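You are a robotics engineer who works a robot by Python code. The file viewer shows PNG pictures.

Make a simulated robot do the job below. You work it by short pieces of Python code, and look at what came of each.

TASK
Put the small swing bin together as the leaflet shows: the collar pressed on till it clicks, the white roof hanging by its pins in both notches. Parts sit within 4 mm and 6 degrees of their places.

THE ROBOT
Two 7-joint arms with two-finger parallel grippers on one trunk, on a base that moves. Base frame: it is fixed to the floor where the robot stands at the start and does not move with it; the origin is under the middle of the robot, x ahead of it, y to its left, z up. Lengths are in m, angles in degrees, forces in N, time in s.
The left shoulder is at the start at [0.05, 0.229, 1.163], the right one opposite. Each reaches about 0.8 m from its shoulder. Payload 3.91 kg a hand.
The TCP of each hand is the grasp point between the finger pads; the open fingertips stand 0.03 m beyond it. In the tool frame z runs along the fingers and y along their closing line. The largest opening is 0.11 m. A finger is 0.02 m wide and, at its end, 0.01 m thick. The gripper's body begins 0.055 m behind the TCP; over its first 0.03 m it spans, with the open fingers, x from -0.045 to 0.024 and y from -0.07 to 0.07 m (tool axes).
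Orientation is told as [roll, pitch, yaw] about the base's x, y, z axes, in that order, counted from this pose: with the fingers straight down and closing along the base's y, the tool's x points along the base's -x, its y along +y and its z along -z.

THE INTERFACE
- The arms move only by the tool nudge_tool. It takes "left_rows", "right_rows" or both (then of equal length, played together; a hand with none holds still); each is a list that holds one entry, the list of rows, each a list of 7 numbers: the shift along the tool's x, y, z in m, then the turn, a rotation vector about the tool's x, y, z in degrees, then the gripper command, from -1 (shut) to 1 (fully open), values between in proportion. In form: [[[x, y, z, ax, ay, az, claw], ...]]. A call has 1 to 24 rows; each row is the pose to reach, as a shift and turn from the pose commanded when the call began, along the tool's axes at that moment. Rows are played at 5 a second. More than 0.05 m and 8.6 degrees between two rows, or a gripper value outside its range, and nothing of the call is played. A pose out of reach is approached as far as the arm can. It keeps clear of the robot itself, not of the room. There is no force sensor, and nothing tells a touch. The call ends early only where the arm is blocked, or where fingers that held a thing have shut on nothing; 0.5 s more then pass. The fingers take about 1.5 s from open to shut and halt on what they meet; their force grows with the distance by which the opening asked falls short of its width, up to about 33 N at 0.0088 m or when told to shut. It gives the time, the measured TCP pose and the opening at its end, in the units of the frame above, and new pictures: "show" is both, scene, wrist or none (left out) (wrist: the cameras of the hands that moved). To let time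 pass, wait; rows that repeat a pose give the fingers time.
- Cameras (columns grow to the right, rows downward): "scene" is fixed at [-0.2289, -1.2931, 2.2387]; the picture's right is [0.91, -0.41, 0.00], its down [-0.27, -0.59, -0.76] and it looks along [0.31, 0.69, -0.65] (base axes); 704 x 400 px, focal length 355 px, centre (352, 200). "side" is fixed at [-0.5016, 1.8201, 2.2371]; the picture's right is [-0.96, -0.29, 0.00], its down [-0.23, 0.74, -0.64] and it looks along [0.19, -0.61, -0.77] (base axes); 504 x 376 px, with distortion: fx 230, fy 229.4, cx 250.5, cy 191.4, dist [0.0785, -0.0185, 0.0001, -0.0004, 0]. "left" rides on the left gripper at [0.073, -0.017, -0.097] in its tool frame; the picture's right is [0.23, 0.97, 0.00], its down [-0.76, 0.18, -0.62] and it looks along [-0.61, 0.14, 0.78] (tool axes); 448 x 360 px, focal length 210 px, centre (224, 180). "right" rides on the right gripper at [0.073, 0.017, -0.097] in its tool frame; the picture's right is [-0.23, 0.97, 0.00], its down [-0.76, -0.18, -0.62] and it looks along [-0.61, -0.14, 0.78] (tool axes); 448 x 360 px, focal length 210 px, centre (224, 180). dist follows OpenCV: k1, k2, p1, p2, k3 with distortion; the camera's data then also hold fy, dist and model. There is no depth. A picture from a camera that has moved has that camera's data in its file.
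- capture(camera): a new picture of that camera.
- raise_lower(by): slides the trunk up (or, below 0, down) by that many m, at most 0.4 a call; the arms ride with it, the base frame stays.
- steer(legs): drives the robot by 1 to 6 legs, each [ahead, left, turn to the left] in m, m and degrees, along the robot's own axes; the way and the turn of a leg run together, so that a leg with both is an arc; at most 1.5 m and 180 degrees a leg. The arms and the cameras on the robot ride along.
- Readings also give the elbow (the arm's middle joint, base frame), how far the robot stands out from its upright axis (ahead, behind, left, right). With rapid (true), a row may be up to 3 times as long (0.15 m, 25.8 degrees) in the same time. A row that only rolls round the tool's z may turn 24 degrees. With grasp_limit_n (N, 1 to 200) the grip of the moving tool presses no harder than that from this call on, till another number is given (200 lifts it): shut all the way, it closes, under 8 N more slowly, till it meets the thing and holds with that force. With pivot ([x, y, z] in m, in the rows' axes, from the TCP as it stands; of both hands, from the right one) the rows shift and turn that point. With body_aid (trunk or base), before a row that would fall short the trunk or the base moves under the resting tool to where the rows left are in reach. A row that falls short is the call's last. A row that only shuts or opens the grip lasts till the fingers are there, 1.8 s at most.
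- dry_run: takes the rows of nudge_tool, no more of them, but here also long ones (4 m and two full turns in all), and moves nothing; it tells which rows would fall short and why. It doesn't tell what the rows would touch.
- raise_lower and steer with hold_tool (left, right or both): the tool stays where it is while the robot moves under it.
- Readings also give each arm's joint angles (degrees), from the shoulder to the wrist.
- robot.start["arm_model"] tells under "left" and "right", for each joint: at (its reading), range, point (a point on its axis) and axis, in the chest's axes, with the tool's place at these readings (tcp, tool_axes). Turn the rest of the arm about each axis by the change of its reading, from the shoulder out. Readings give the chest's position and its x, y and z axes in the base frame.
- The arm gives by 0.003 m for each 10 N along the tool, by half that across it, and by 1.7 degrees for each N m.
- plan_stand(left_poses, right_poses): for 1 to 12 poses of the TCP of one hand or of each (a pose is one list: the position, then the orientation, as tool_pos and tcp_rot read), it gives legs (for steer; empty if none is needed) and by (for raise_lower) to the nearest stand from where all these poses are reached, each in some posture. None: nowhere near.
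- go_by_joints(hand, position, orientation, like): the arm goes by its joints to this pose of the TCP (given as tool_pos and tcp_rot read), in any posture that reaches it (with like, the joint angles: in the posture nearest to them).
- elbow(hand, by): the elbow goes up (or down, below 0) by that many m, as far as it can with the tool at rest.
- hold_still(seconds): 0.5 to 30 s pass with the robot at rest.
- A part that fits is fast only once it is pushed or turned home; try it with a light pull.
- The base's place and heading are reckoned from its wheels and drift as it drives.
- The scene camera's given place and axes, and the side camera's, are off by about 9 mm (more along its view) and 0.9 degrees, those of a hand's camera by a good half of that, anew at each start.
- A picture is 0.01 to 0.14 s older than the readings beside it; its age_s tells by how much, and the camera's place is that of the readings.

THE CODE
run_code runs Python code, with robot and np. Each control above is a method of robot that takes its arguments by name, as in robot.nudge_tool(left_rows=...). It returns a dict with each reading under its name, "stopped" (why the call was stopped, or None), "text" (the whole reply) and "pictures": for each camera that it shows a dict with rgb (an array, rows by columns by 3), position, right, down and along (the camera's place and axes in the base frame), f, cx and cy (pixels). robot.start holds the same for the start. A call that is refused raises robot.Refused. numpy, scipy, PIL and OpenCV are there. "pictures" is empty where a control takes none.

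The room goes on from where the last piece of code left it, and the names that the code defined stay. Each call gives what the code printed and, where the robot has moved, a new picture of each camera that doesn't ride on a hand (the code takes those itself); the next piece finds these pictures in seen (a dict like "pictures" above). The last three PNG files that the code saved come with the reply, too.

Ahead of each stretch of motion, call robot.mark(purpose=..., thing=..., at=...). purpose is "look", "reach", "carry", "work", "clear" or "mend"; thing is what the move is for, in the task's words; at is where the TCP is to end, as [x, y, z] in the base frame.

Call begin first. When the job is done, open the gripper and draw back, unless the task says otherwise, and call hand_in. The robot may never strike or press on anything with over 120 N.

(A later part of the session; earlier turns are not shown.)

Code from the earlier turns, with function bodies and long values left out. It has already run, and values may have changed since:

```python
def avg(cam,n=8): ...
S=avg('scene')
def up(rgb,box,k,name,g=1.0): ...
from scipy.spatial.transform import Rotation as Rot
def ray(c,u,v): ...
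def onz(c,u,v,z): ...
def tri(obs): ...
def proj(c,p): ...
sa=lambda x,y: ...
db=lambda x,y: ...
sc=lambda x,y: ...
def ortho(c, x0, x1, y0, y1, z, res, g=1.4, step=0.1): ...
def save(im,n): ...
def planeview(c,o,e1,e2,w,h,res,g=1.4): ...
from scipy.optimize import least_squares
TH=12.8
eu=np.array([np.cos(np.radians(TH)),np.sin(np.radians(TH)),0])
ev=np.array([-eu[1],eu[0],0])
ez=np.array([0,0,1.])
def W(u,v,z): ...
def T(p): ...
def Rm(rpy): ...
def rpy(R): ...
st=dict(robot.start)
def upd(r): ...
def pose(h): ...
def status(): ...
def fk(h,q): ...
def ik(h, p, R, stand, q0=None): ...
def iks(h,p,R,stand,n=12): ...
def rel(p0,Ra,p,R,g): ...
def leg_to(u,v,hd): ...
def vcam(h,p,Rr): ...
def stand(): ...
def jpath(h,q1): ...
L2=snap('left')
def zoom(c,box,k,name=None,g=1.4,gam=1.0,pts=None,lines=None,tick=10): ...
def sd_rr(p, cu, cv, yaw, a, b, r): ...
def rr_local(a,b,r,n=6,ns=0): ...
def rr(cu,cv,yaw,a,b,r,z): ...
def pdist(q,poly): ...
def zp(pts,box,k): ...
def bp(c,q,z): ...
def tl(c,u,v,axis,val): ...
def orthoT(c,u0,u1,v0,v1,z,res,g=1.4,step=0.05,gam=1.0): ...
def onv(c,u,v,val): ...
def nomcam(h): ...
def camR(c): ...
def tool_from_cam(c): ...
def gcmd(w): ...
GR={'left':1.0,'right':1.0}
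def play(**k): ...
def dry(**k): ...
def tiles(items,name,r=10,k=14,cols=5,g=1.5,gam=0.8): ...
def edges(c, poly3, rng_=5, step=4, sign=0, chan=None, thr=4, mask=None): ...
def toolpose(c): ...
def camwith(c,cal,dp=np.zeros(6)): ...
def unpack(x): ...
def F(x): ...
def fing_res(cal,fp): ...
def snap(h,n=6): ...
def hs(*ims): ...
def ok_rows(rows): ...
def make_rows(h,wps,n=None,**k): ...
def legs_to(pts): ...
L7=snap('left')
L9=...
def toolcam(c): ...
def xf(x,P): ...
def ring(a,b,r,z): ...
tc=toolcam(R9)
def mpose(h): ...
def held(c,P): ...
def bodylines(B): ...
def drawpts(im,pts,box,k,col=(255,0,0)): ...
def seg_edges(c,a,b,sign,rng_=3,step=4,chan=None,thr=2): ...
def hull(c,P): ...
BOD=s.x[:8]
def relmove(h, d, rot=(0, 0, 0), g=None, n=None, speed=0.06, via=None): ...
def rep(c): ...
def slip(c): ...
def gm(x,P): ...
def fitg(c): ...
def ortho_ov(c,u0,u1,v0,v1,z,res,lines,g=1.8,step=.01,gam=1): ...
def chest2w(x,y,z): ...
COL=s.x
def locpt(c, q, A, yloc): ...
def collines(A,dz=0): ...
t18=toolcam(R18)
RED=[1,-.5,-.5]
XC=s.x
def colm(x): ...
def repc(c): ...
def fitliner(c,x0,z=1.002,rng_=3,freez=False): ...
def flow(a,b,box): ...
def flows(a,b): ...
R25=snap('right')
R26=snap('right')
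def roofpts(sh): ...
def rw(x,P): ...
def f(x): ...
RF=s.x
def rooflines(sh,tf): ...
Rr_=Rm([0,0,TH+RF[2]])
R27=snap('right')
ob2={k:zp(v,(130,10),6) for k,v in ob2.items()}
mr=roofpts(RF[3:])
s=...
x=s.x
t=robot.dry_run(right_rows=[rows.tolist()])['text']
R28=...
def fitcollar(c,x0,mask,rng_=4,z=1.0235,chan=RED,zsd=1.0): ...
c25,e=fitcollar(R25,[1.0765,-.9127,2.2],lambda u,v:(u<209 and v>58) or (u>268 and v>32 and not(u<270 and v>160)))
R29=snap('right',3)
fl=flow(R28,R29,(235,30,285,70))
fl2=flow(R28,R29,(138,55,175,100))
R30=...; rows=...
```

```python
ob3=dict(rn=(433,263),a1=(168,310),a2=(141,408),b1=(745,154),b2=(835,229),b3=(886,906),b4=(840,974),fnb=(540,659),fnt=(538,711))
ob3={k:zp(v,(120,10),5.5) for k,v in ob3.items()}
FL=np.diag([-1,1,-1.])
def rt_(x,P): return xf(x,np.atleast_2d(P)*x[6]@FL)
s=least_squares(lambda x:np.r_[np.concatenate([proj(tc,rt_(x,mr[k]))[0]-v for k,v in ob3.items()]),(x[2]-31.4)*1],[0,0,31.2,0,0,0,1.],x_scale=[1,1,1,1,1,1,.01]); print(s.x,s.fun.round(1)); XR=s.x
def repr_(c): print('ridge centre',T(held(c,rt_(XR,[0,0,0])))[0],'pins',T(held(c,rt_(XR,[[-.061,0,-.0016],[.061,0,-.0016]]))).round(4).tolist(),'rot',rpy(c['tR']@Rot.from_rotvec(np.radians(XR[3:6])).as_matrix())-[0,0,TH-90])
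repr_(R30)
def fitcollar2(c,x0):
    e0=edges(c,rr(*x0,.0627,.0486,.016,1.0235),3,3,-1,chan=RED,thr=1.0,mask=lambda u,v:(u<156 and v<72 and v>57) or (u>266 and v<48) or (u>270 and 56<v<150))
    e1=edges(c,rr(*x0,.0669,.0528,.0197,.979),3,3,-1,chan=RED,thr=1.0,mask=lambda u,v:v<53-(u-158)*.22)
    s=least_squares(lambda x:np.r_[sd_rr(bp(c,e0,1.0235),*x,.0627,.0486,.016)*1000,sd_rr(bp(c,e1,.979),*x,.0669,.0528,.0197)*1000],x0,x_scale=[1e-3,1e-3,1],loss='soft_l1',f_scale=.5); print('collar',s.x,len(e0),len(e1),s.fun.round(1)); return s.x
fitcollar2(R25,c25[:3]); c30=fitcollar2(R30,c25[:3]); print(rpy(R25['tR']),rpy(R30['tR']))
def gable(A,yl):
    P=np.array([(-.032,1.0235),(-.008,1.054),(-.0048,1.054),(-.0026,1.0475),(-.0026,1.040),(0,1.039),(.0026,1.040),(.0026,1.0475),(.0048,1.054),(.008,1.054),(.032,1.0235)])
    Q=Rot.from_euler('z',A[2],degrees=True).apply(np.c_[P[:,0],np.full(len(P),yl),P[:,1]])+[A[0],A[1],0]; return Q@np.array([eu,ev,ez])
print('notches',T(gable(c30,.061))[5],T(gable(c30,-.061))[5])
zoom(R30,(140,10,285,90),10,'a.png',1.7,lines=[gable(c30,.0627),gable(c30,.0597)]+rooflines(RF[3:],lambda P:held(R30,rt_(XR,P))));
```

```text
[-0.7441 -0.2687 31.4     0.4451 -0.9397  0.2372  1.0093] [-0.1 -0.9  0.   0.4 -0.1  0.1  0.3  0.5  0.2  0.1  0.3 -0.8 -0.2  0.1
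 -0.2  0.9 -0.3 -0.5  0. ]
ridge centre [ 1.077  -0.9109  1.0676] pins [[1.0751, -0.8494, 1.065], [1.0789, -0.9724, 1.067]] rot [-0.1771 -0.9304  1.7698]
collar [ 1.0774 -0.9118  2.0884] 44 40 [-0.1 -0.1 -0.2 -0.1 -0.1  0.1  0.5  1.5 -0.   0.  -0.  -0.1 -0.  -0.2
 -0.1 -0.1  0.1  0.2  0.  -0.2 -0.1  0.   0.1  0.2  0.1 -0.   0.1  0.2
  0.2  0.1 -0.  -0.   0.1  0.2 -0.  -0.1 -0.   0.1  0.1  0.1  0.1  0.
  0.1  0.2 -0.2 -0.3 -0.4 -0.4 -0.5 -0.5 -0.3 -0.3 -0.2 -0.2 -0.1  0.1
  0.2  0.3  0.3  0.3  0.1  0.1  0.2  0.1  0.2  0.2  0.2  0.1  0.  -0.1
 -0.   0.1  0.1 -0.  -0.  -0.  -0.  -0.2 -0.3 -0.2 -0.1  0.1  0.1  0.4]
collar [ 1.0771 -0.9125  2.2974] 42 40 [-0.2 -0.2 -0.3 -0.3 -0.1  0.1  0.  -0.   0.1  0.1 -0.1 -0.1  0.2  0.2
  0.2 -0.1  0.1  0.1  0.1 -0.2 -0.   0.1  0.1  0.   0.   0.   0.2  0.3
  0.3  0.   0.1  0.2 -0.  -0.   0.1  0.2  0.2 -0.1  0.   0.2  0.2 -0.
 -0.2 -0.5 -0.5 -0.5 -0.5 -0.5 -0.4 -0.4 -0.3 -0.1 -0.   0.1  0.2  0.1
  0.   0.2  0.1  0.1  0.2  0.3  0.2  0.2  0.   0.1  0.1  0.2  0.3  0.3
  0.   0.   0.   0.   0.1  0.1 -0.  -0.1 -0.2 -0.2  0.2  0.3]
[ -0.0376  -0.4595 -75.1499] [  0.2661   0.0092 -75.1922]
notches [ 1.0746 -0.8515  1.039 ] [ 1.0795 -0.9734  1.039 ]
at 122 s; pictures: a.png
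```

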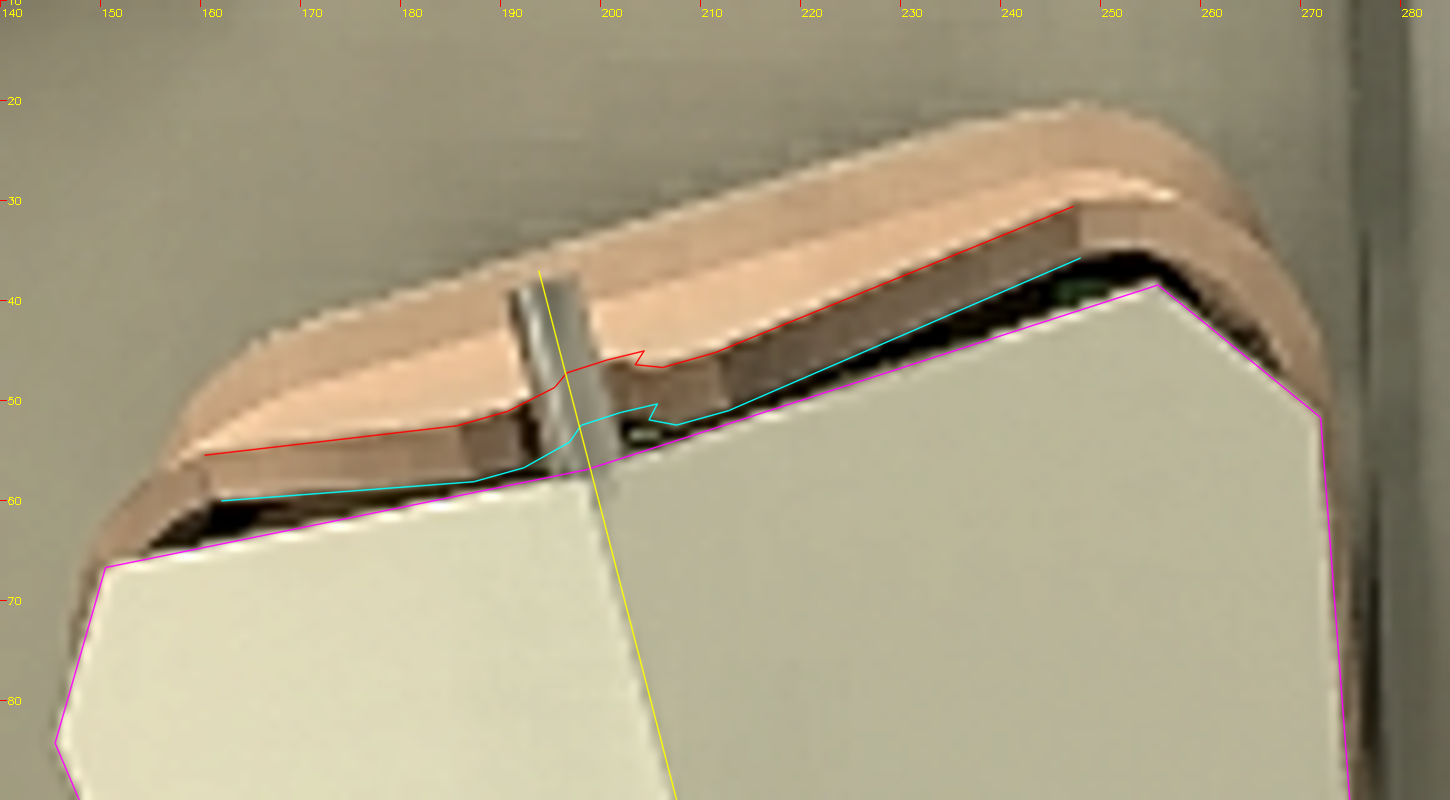

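```python
print(bp(R30,[ob3['rn']],1.067))
play(right=relmove('right',(-.0001,-.0018,-.024),(0,0,.35),n=7,via=[(-.0001,-.0018,-.004)])); status()
R31=snap('right'); repr_(R31); c31=fitcollar2(R31,c30)
print(flow(R30,R31,(205,120,235,160)))
zoom(R31,(120,10,320,230),5.5,'a.png',1.4,1.0)
zoom(R31,(135,10,290,95),9,'b.png',1.7,lines=[gable(c31,.0627),gable(c31,.0597)]+rooflines(RF[3:],lambda P:held(R31,rt_(XR,P))));
```

```text
[[ 1.0752 -0.8527  1.067 ]]
["right joints allow a turn about the tool's z of: [250.0, -90.0]"]
t 123.4 stopped None base [0.4818, -0.5645, 43.5] [ 0.3448 -0.6572] chest [0.4821, -0.5664, 1.2745] out [0.574, 0.295, 0.599, 0.642]
left uvz [ 0.5308 -0.0949  1.2402] [-0.1, 40.2, -148.5] w 0.026 q [110.2, 88.8, -88.6, 117.1, -91.8, 70.7, 18.1] elb [ 0.1343 -0.1582  1.2842]
right uvz [ 1.0775 -0.9117  1.0787] [-0.1, 0.2, -74.9] w 0.003 q [94.8, 60.9, -101.9, 44.9, -82.6, 86.3, -78.1] elb [ 0.7849 -0.9661  1.2862]
ridge centre [ 1.0775 -0.9125  1.0463] pins [[1.0752, -0.851, 1.044], [1.0797, -0.974, 1.0454]] rot [-0.5137 -0.6668  2.1255]
collar [ 1.0776 -0.912   2.0285] 46 43 [-0.  -0.1 -0.1 -0.  -0.   0.1  0.4  0.6  0.3  0.1  0.   0.   0.   0.
  0.   0.1  0.2  0.2  0.2 -0.2 -0.1 -0.   0.1  0.1  0.2  0.1 -0.  -0.
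 -0.   0.   0.1  0.2 -0.1 -0.1 -0.   0.   0.1  0.1  0.2 -0.1 -0.1 -0.1
  0.1  0.2  0.1 -0.1 -0.2 -0.2 -0.2 -0.2 -0.2 -0.3 -0.4 -0.3 -0.1  0.1
  0.   0.   0.   0.   0.1  0.1 -0.   0.   0.   0.   0.   0.  -0.   0.1
  0.1 -0.  -0.   0.   0.1  0.1 -0.   0.1 -0.  -0.1 -0.  -0.1 -0.1 -0.2
 -0.2 -0.1  0.   0.3  0.4]
(array([0.08, 0.  ]), 0.999)
at 123 s; pictures: scene, side, a.png, b.png
```

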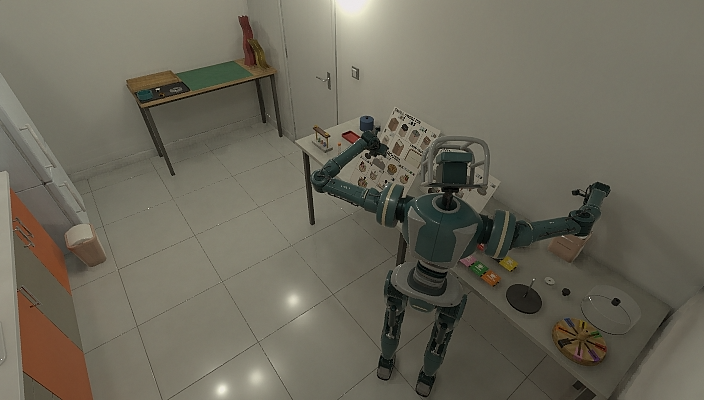

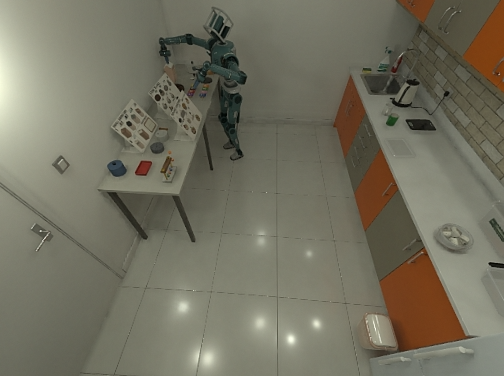

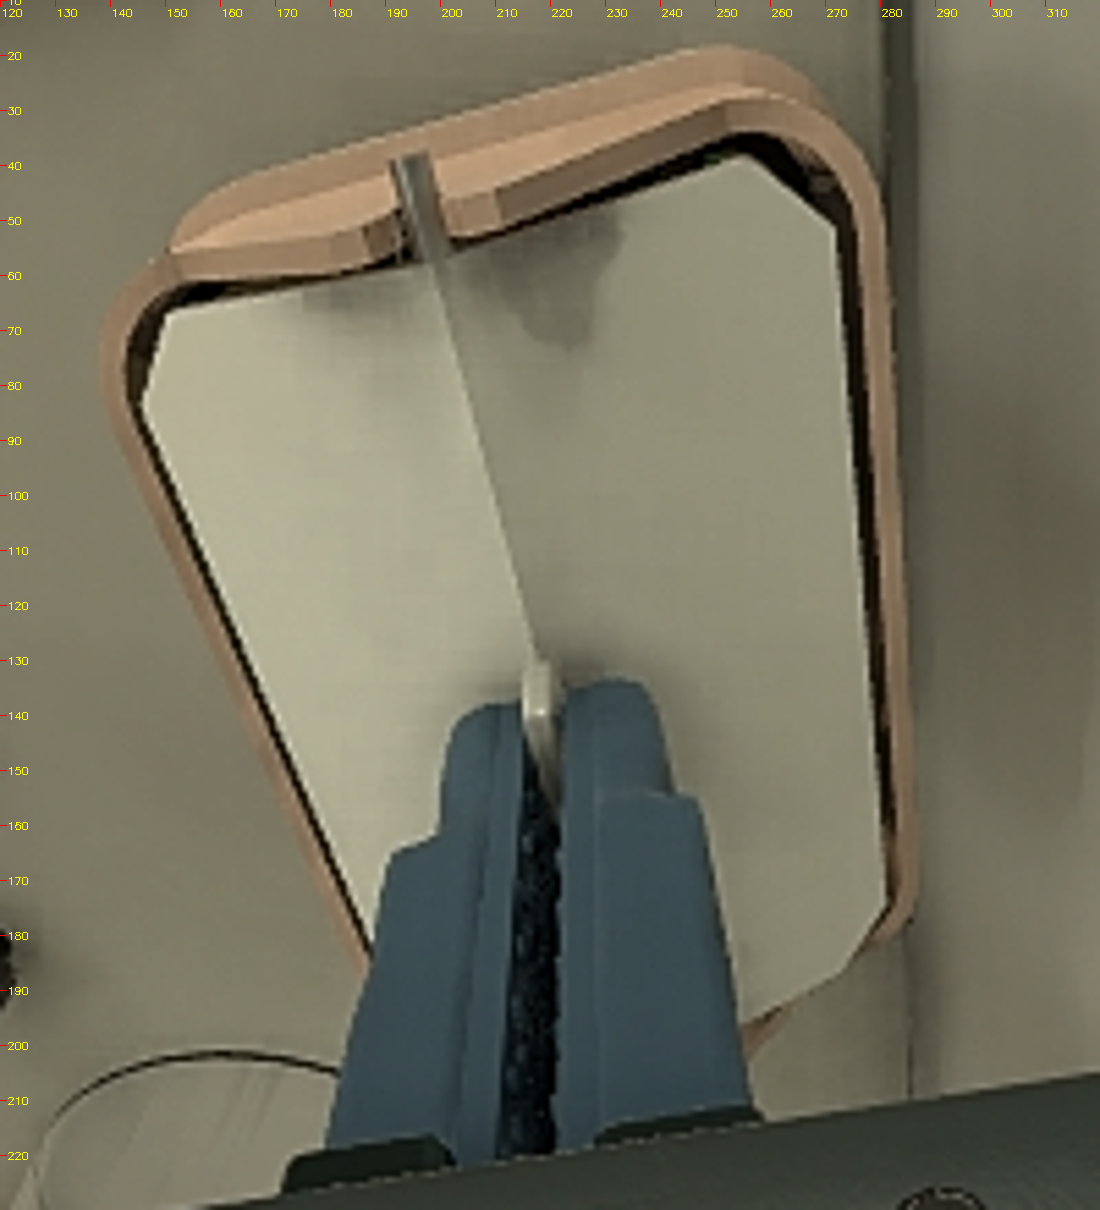

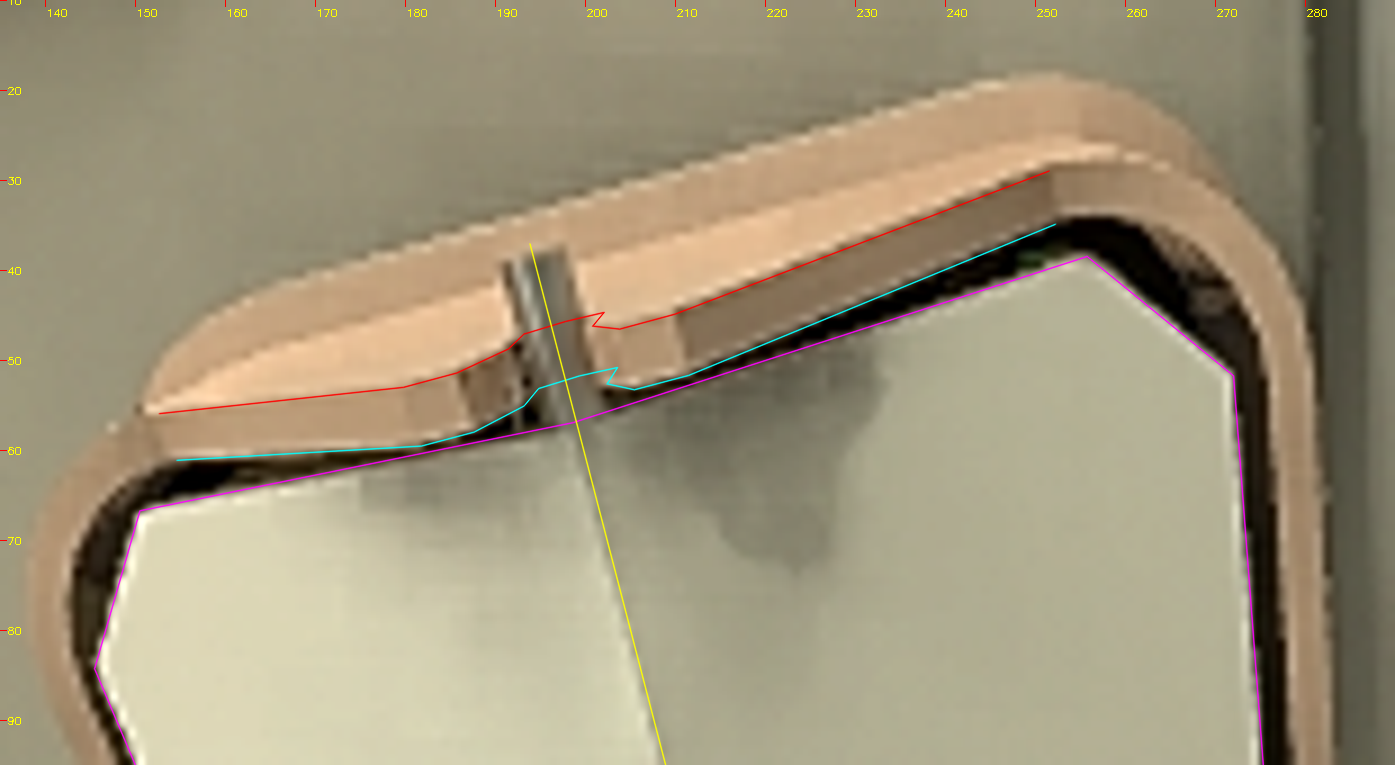

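```python
robot.mark(purpose='clear',thing='white roof',at=W(1.07,-.912,1.125).tolist())
play(right=np.array([[0,0,-.002,0,0,0,-1],[0,0,-.002,0,0,0,gcmd(.028)],[0,0,-.010,0,0,0,gcmd(.04)],[0,-.001,-.025,0,0,0,gcmd(.055)],[0,-.003,-.04,0,0,0,gcmd(.07)],[0,-.004,-.047,0,0,0,gcmd(.08)]])); status()
R32=snap('right',3); R33=snap('right',4); print(flow(R32,R33,(170,20,290,190)))
zoom(R33,(140,5,300,200),6.5,'a.png',1.4)
```

```text
["right joints allow a turn about the tool's z of: [250.0, -90.0]"]
t 125.4 stopped None base [0.4819, -0.5645, 43.5] [ 0.3449 -0.6572] chest [0.4826, -0.5656, 1.2737] out [0.57, 0.295, 0.598, 0.639]
left uvz [ 0.5313 -0.095   1.2401] [-0.1, 40.2, -148.5] w 0.026 q [110.2, 88.7, -88.5, 117.1, -91.8, 70.7, 18.1] elb [ 0.1343 -0.1582  1.2842]
right uvz [ 1.0747 -0.9114  1.1234] [0.0, 0.5, -74.9] w 0.0804 q [100.5, 61.9, -100.9, 46.8, -84.9, 92.0, -77.0] elb [ 0.778  -0.9732  1.3008]
(array([0., 0.]), 0.999)
at 125 s; pictures: scene, side, a.png
```

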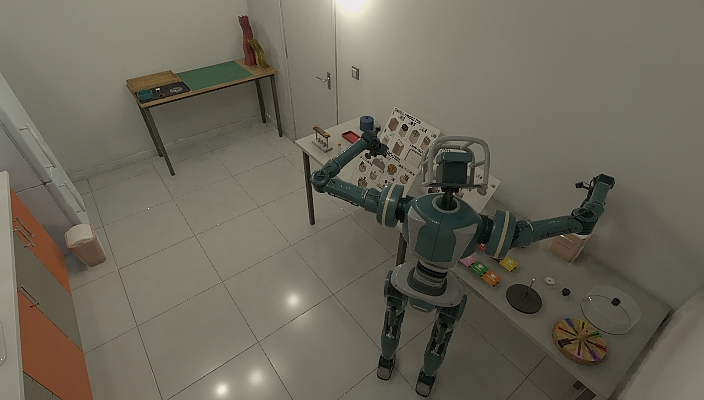

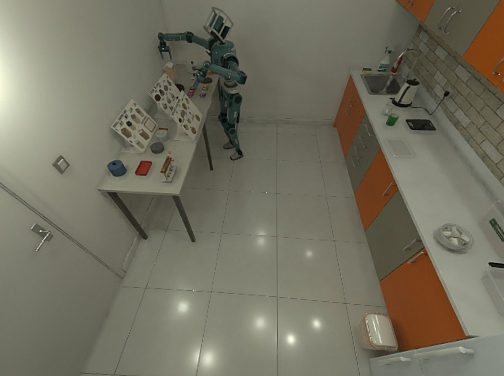

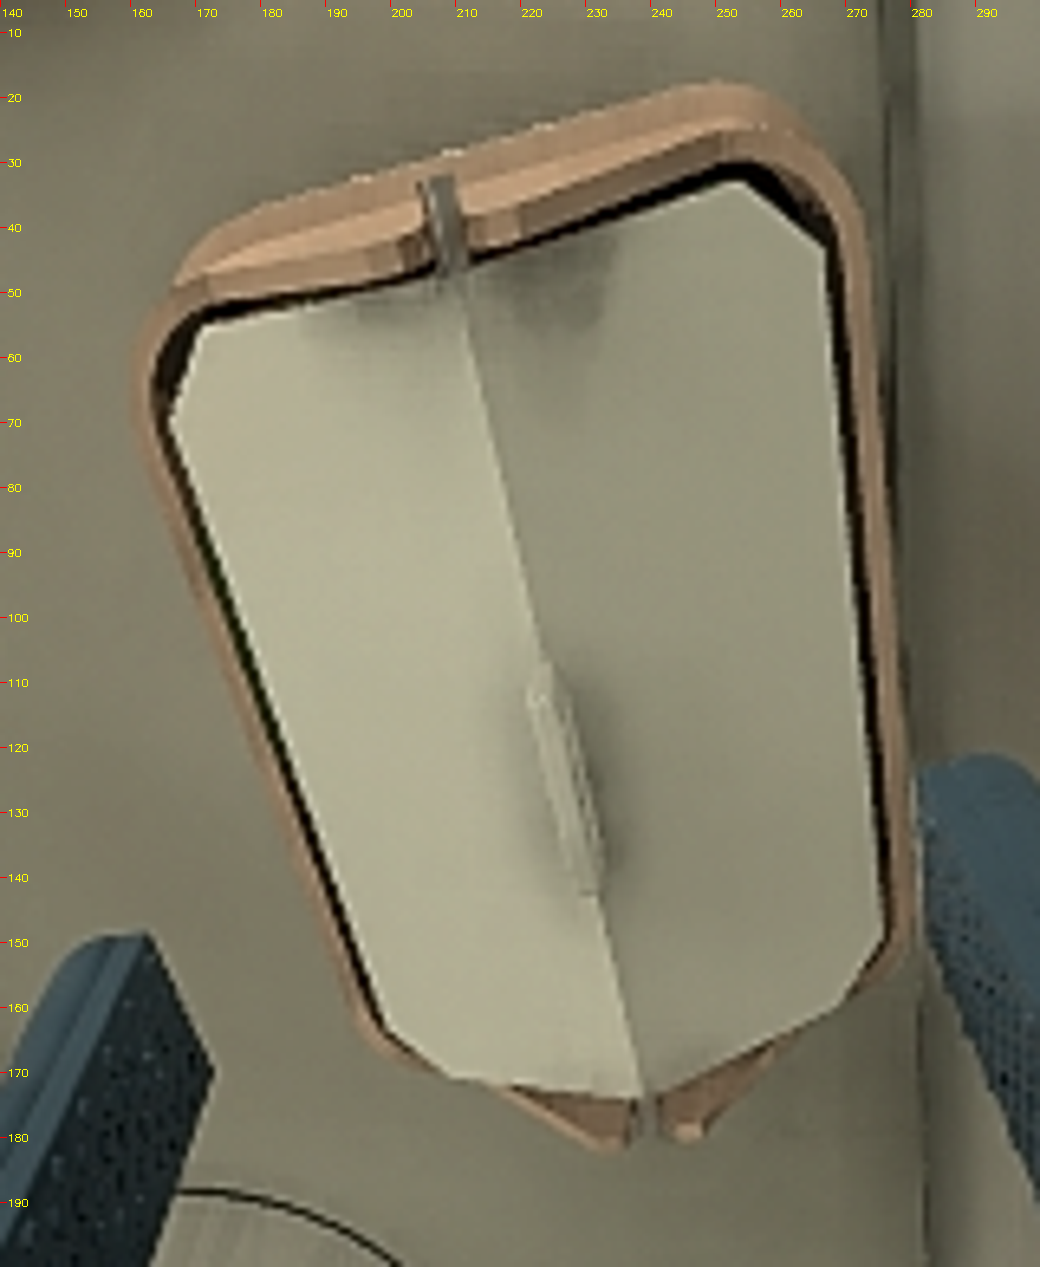

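```python
c33=fitcollar2(R33,c31)
ob4=dict(rn=(455,273),rf=(641,1098),a1=(201,325),a2=(168,420),a3=(386,1028),a4=(451,1079),b1=(737,178),b2=(825,250),b3=(885,938),b4=(838,1006),fft=(587,893))
ob4={k:zp(v,(140,5),6.5) for k,v in ob4.items()}
def rw2(x,P): return (Rot.from_euler('xyz',[x[3],x[4],x[5]-90],degrees=True).apply(np.atleast_2d(P))+x[:3])@np.array([eu,ev,ez])
s=least_squares(lambda x:np.concatenate([proj(R33,rw2(x,mr[k]))[0]-v for k,v in ob4.items()]),[1.077,-.912,1.045,0,0,2],x_scale=[1e-3]*3+[1]*3); print('roof',s.x,s.fun.round(1)); xr=s.x
if np.abs(xr[:2]-c33[:2]).max()<.003 and np.abs(xr[3:5]).max()<3 and xr[2]<1.0485:
    pe=W(.90,-.84,1.16)
    robot.mark(purpose='clear',thing='small swing bin',at=pe.tolist())
    rows=make_rows('right',[(pe,Rm([0,0,TH-72]),1)],speed=0.14,start=(R33['tp'],R33['tR']))
    lr=np.zeros_like(rows); lr[:,6]=np.linspace(GR['left'],1,len(rows)+1)[1:]
    play(right=rows,left=lr); status()
    R34=snap('right'); S2=avg('scene')
    zoom(R34,(224,60,448,260),6,'a.png',1.5)
    save(hs(zoom(S,(300,95,680,400),2,None,1.5,tick=40),zoom(S2,(300,95,680,400),2,None,1.5,tick=40)),'b.png')
    zoom(S2,(535,205,605,275),12,'c.png',1.6)
```

```text
collar [ 1.0781 -0.9118  2.399 ] 39 38 [-0.2  0.   0.  -0.   0.   0.2 -0.3  0.   0.5  0.8  0.6  0.5  0.5  0.9
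  0.7 -0.3 -0.3 -0.  -0.1 -0.2 -0.2 -0.1 -0.1 -0.  -0.  -0.1 -0.   0.1
 -0.1 -0.1  0.   0.2  0.2 -0.  -0.1  0.   0.2  0.1  0.2 -0.1 -0.3 -0.4
 -0.4 -0.3 -0.3 -0.5 -0.5 -0.2 -0.1 -0.1  0.  -0.  -0.1 -0.1  0.   0.
 -0.1 -0.  -0.  -0.1  0.   0.1  0.1 -0.   0.3  0.3  0.1  0.2  0.2  0.2
  0.3  0.1  0.1  0.1  0.1  0.3  0.6]
roof [ 1.0777 -0.9115  1.0471  0.6939 -0.732   2.104 ] [-0.4 -0.5  0.3  0.6  0.2  0.2  0.2  0.3 -0.3 -0.2 -0.2 -0.2  0.4  0.3
 -0.1 -0.1  0.  -0.8 -0.2  0.3 -0.   0.2]
["left joints allow a turn about the tool's z of: [190.0, -150.0]", "right joints allow a turn about the tool's z of: [220.0, -110.0]"]
t 127.4 stopped None base [0.4819, -0.5645, 43.5] [ 0.3449 -0.6572] chest [0.4828, -0.5673, 1.2745] out [0.488, 0.295, 0.598, 0.593]
left uvz [ 0.5321 -0.0945  1.2404] [-0.2, 40.0, -148.5] w 0.1098 q [110.3, 88.7, -88.4, 117.0, -91.6, 70.9, 18.1] elb [ 0.1337 -0.1605  1.279 ]
right uvz [ 0.8994 -0.8414  1.1595] [0.2, -0.1, -59.3] w 0.1083 q [111.1, 83.5, -98.9, 105.8, -84.5, 100.9, -54.5] elb [ 0.7077 -1.0677  1.2877]
at 127 s; pictures: scene, side, a.png, b.png, c.png
```

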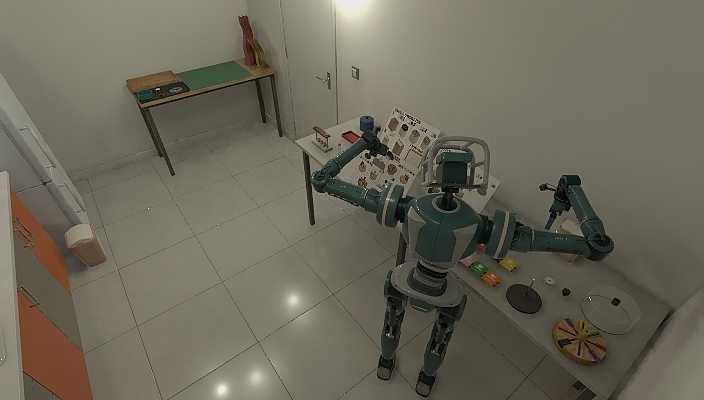

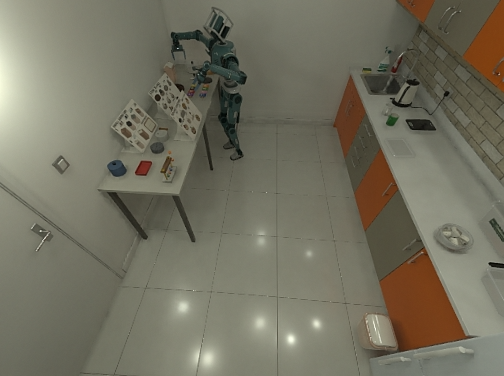

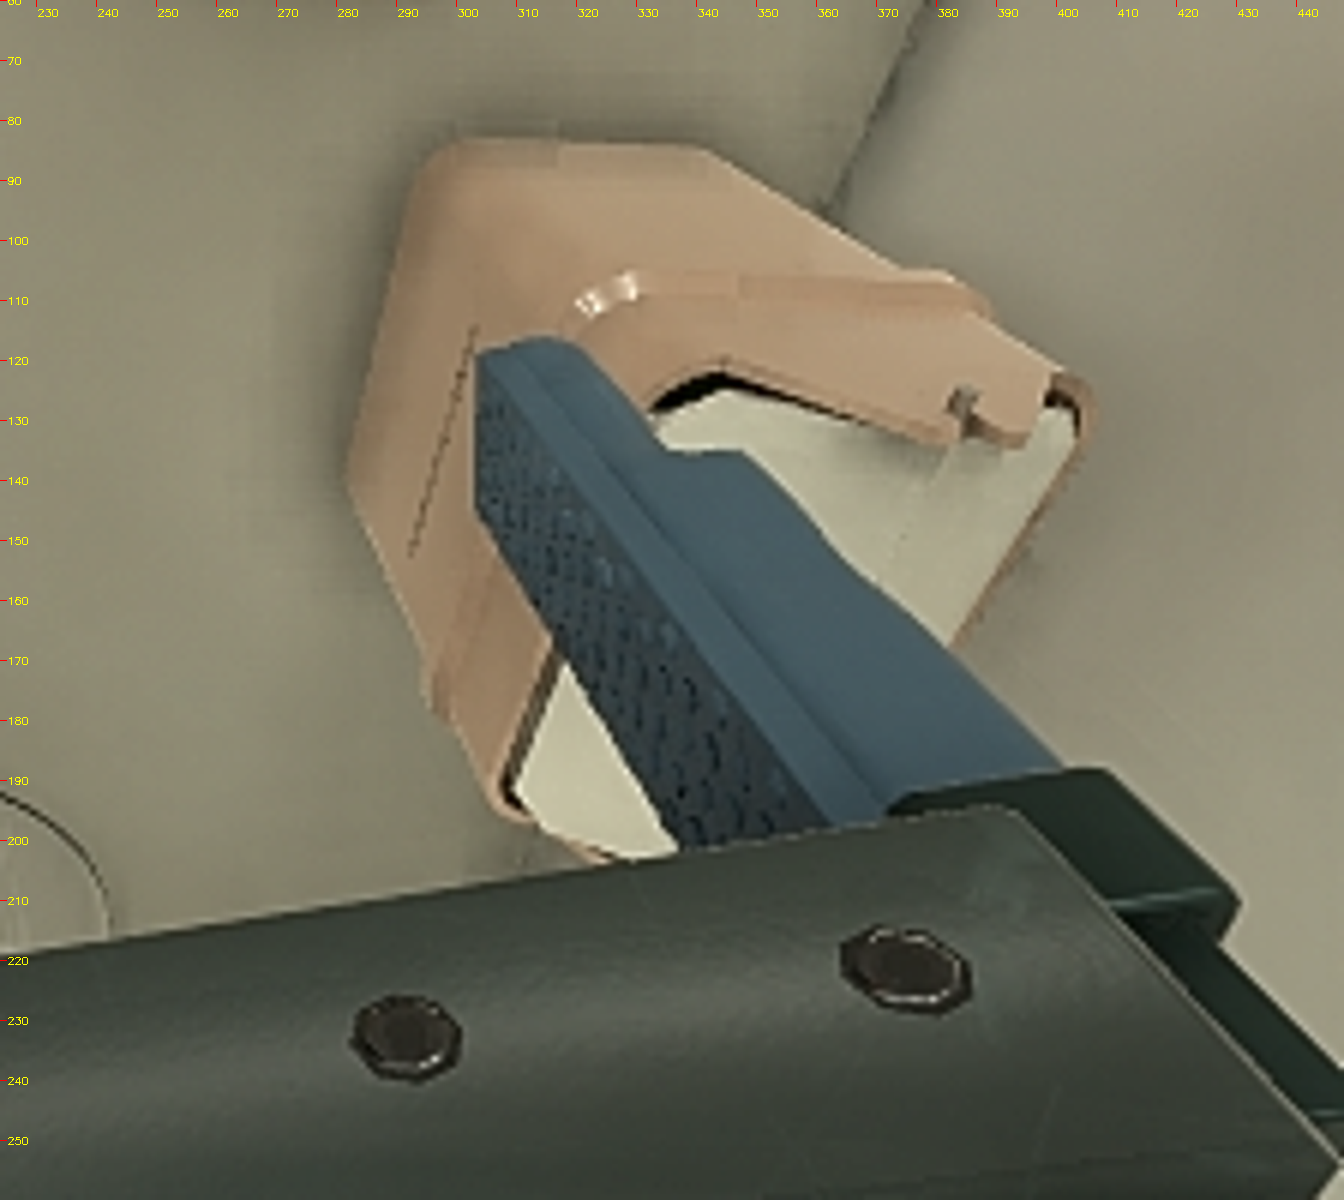

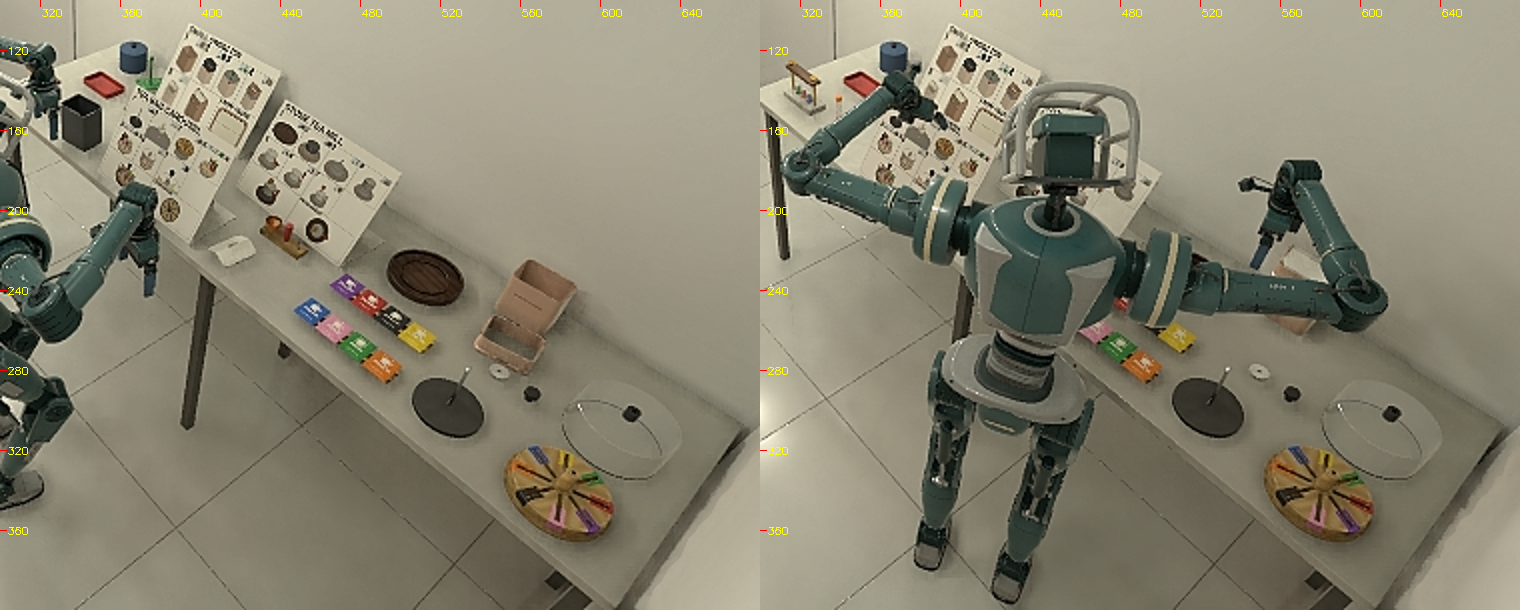

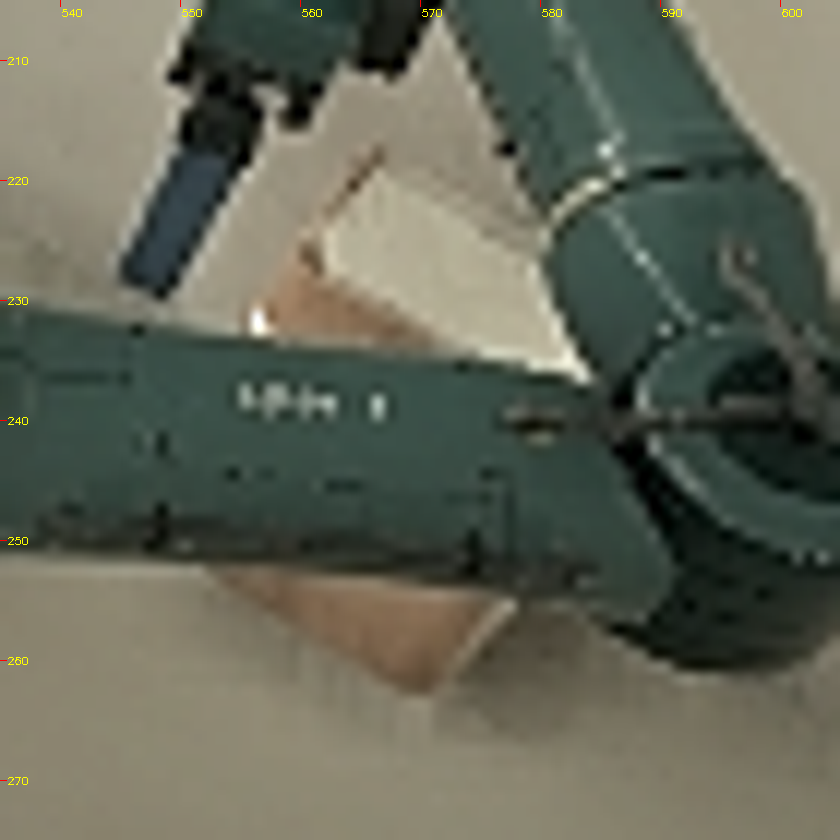

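```python
ln=[gable(c33,.0627),rr(*c33,.0669,.0528,.0197,.979),rr(*c33,*BOD[3:6],.861)]+rooflines(RF[3:],lambda P:rw2(xr,P))
save(hs(zoom(R34,(365,105,410,150),16,None,1.7,lines=ln,tick=5),zoom(R34,(365,105,410,150),16,None,1.7,1.3,tick=5)),'a.png')
p=tri([(R33,207,32.3),(R34,385.2,125.3)]); print('pin tip',T(p[0]),p[1])
p=tri([(R33,219.7,36),(R34,395.5,131.5)]); print('gable top',T(p[0]),p[1])
p=tri([(R33,171.3,46.7),(R34,344.5,119.3)]); print('rim',T(p[0]),p[1])
for q in zp([(598,1037),(612,1043),(585,1047)],(140,10),6): print('notch bottom',locpt(R25,q,c25,-.0627))
print(locpt(R25,zp((570,1103),(140,10),6),c25,-.0627))
zoom(L2,(160,65,220,130),16,'b.png',1.3)
```

```text
pin tip [ 1.0754 -0.8457  1.0447] [0.0006, 0.0006]
gable top [ 1.084  -0.8489  1.052 ] [0.0004, 0.0004]
rim [ 1.0426 -0.8506  1.0223] [0.0008, 0.0008]
notch bottom [-0.0003 -0.0627  1.0388]
notch bottom [ 0.002  -0.0627  1.0411]
notch bottom [-0.0026 -0.0627  1.0409]
[-0.0058 -0.0627  1.0543]
at 127 s; pictures: a.png, b.png
```

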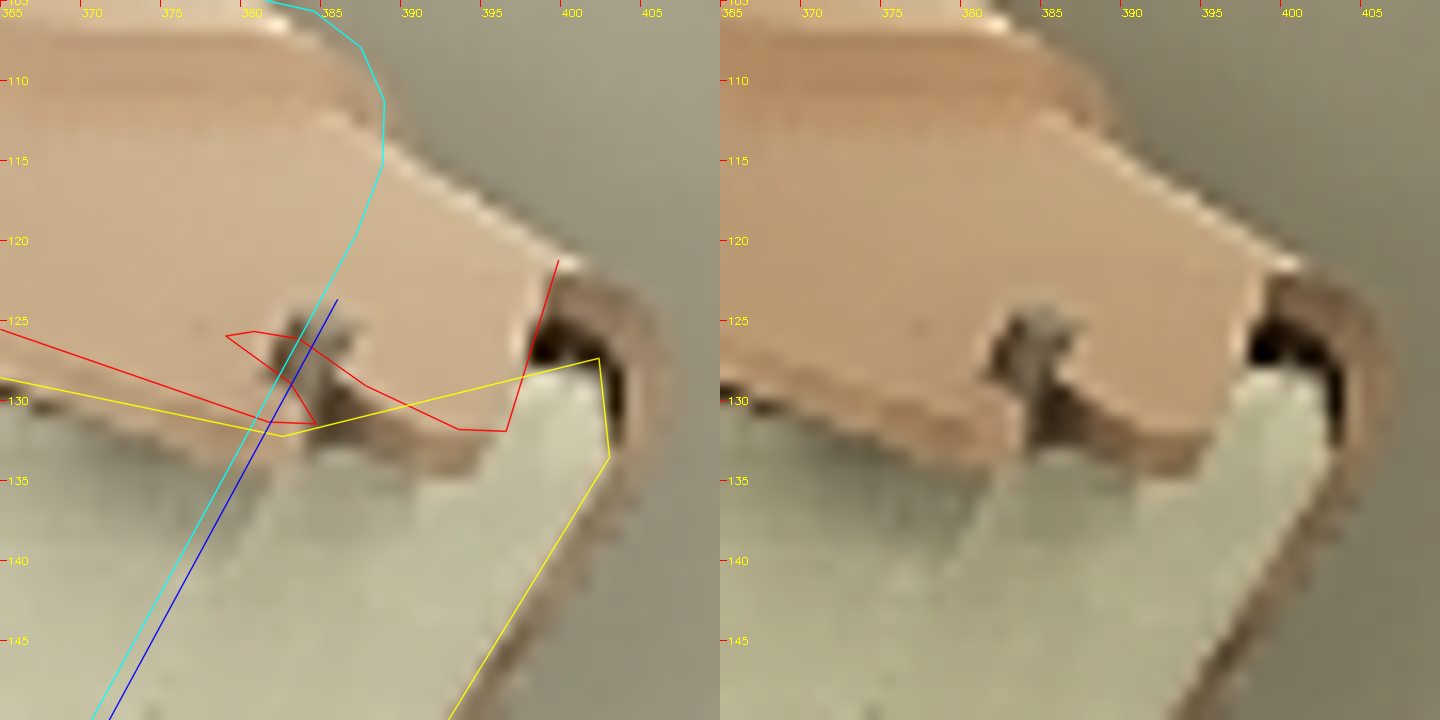

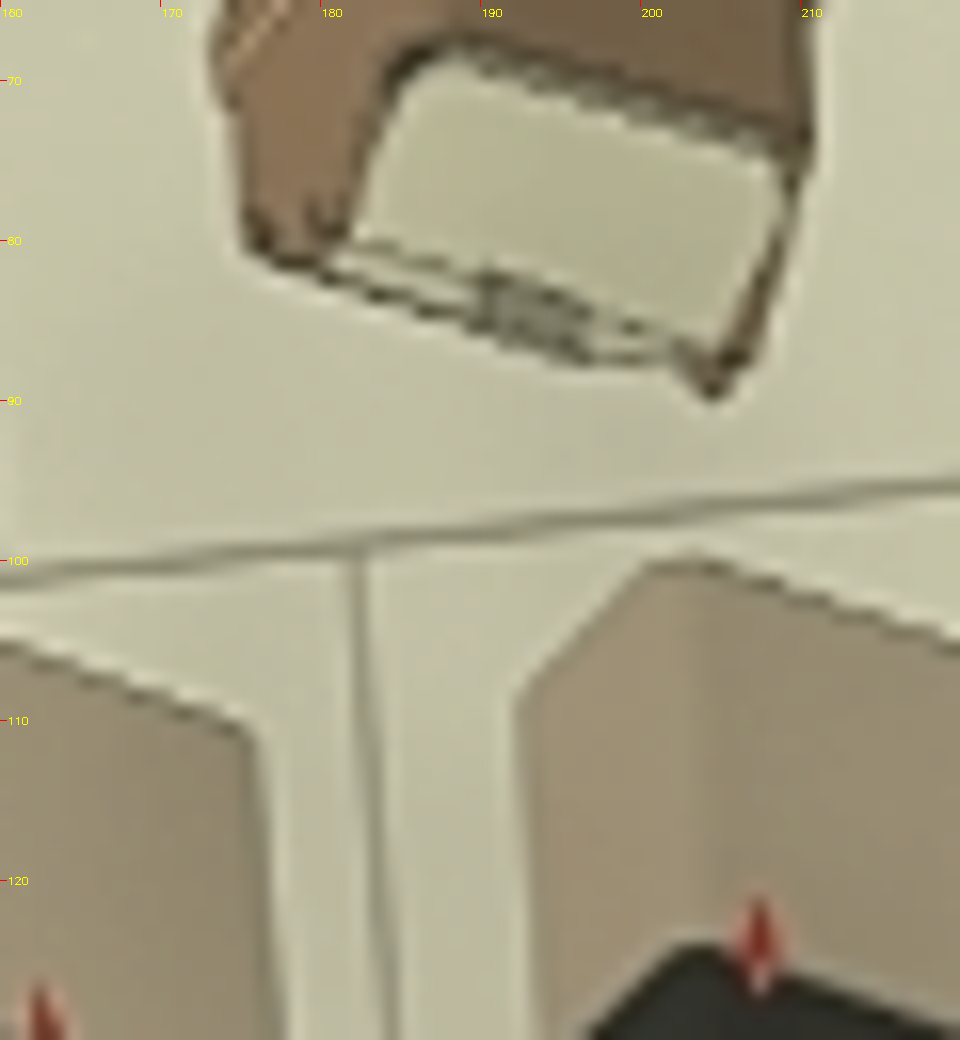

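```python
def gab(A,yl,z0,d):
    t=z0+.0745
    P=np.array([(-.032,z0+.0445),(-.008,t),(-.0048,t),(-.0024,t-.005),(-.0024,t-d),(.0024,t-d),(.0024,t-.005),(.0048,t),(.008,t),(.032,z0+.0445)])
    Q=Rot.from_euler('z',A[2],degrees=True).apply(np.c_[P[:,0],np.full(len(P),yl),P[:,1]])+[A[0],A[1],0]; return Q@np.array([eu,ev,ez])
a=zoom(R25,(225,172,255,200),20,None,1.6,tick=5); b=zoom(R25,(225,172,255,200),20,None,1.6,tick=5,lines=[gab(c25,-.0627,.979,.0115),gab(c25,-.0597,.979,.0115)])
def gabt(xl_,d):
    t=-.030; P=np.array([(-.032,0),(-.008,t),(-.0048,t),(-.0024,t+.005),(-.0024,t+d),(.0024,t+d),(.0024,t+.005),(.0048,t),(.008,t),(.032,0)]); return xf(XC,np.c_[np.full(len(P),xl_),P])
c=zoom(t18,(148,58,208,100),10,None,1.3,tick=5); d=zoom(t18,(148,58,208,100),10,None,1.3,tick=5,lines=[gabt(.0627,.0115),gabt(.0597,.0115)])
save(np.vstack([hs(a,b),hs(c,d)]),'a.png')
pl=[rw2(xr,[[-.0671,y,-.002],[.0671,y,-.002]]) for y in(-.0017,.0017)]
save(hs(zoom(R33,(222,162,256,190),20,None,1.6,tick=5),zoom(R33,(222,162,256,190),20,None,1.6,tick=5,lines=[gab(c33,-.0627,.979,.0115),gab(c33,-.0597,.979,.0115)]+pl)),'b.png')
for nm,c_,qs in[('L7',L7,[(289.3,22.8),(290.7,14.8),(293.8,19.8)]),('L9',L9,[(390,58.6),(395,52),(396.3,58.3)])]:
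    print(nm,[locpt(c_,q,COL,yl)[2].round(4) for q,yl in zip(qs,(.0627,.0597,.0597))])
```

```text
L7 [np.float64(0.9257), np.float64(0.9363), np.float64(0.9363)]
L9 [np.float64(0.9257), np.float64(0.9373), np.float64(0.9358)]
at 127 s; pictures: a.png, b.png
```

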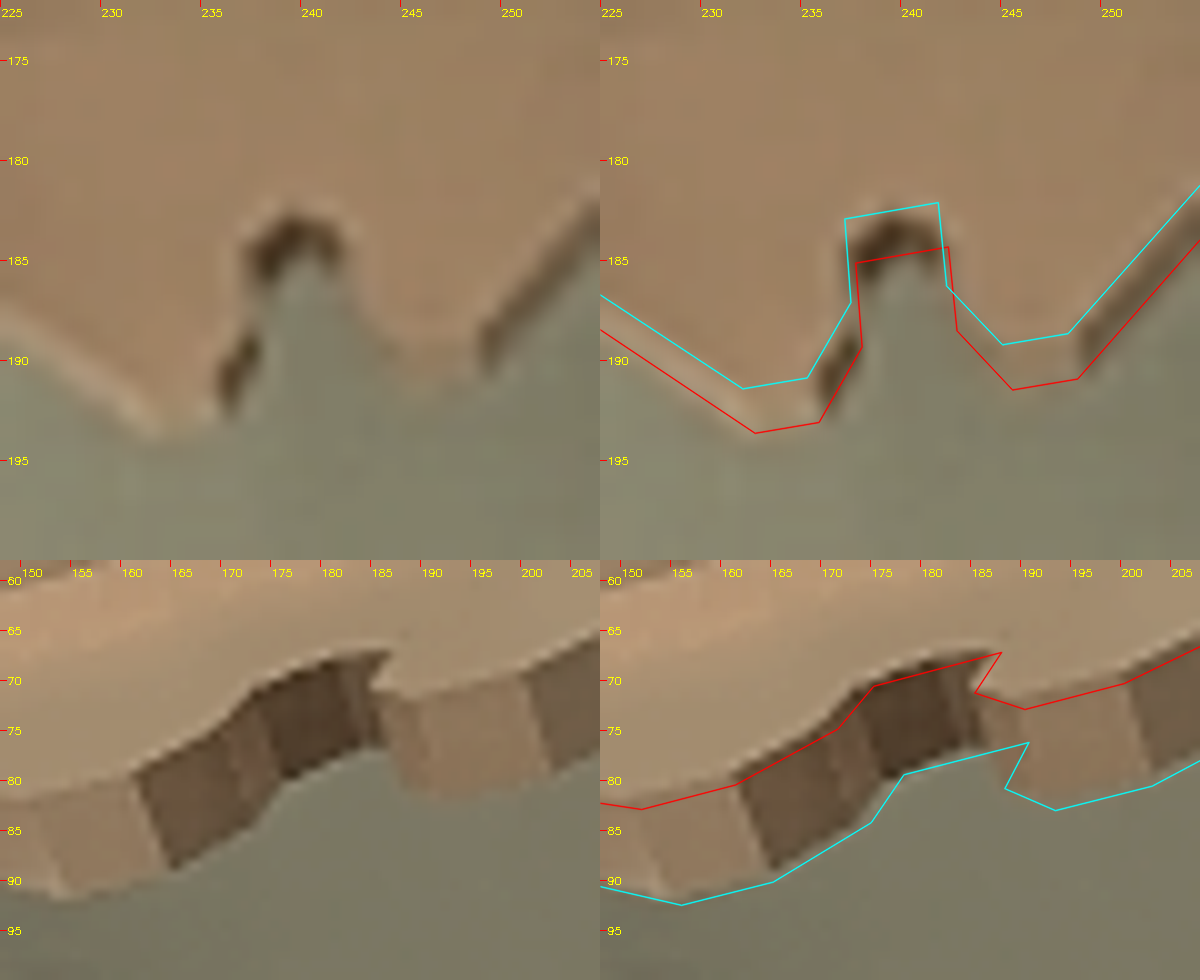

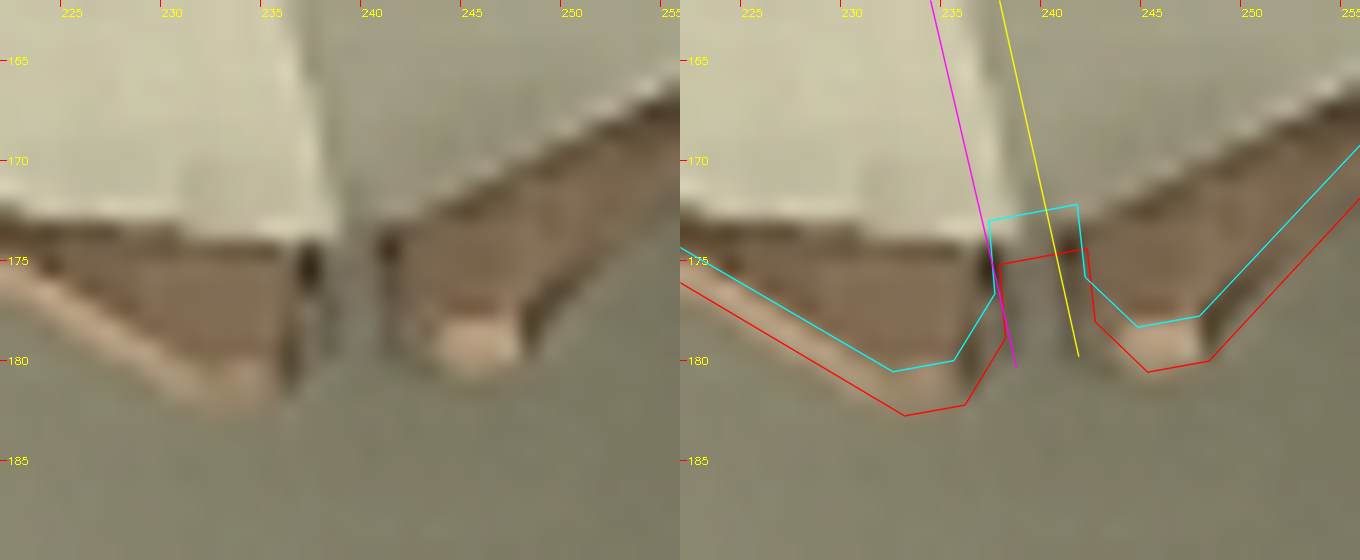

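Request:
hand_in()

```text
Handed in.
```

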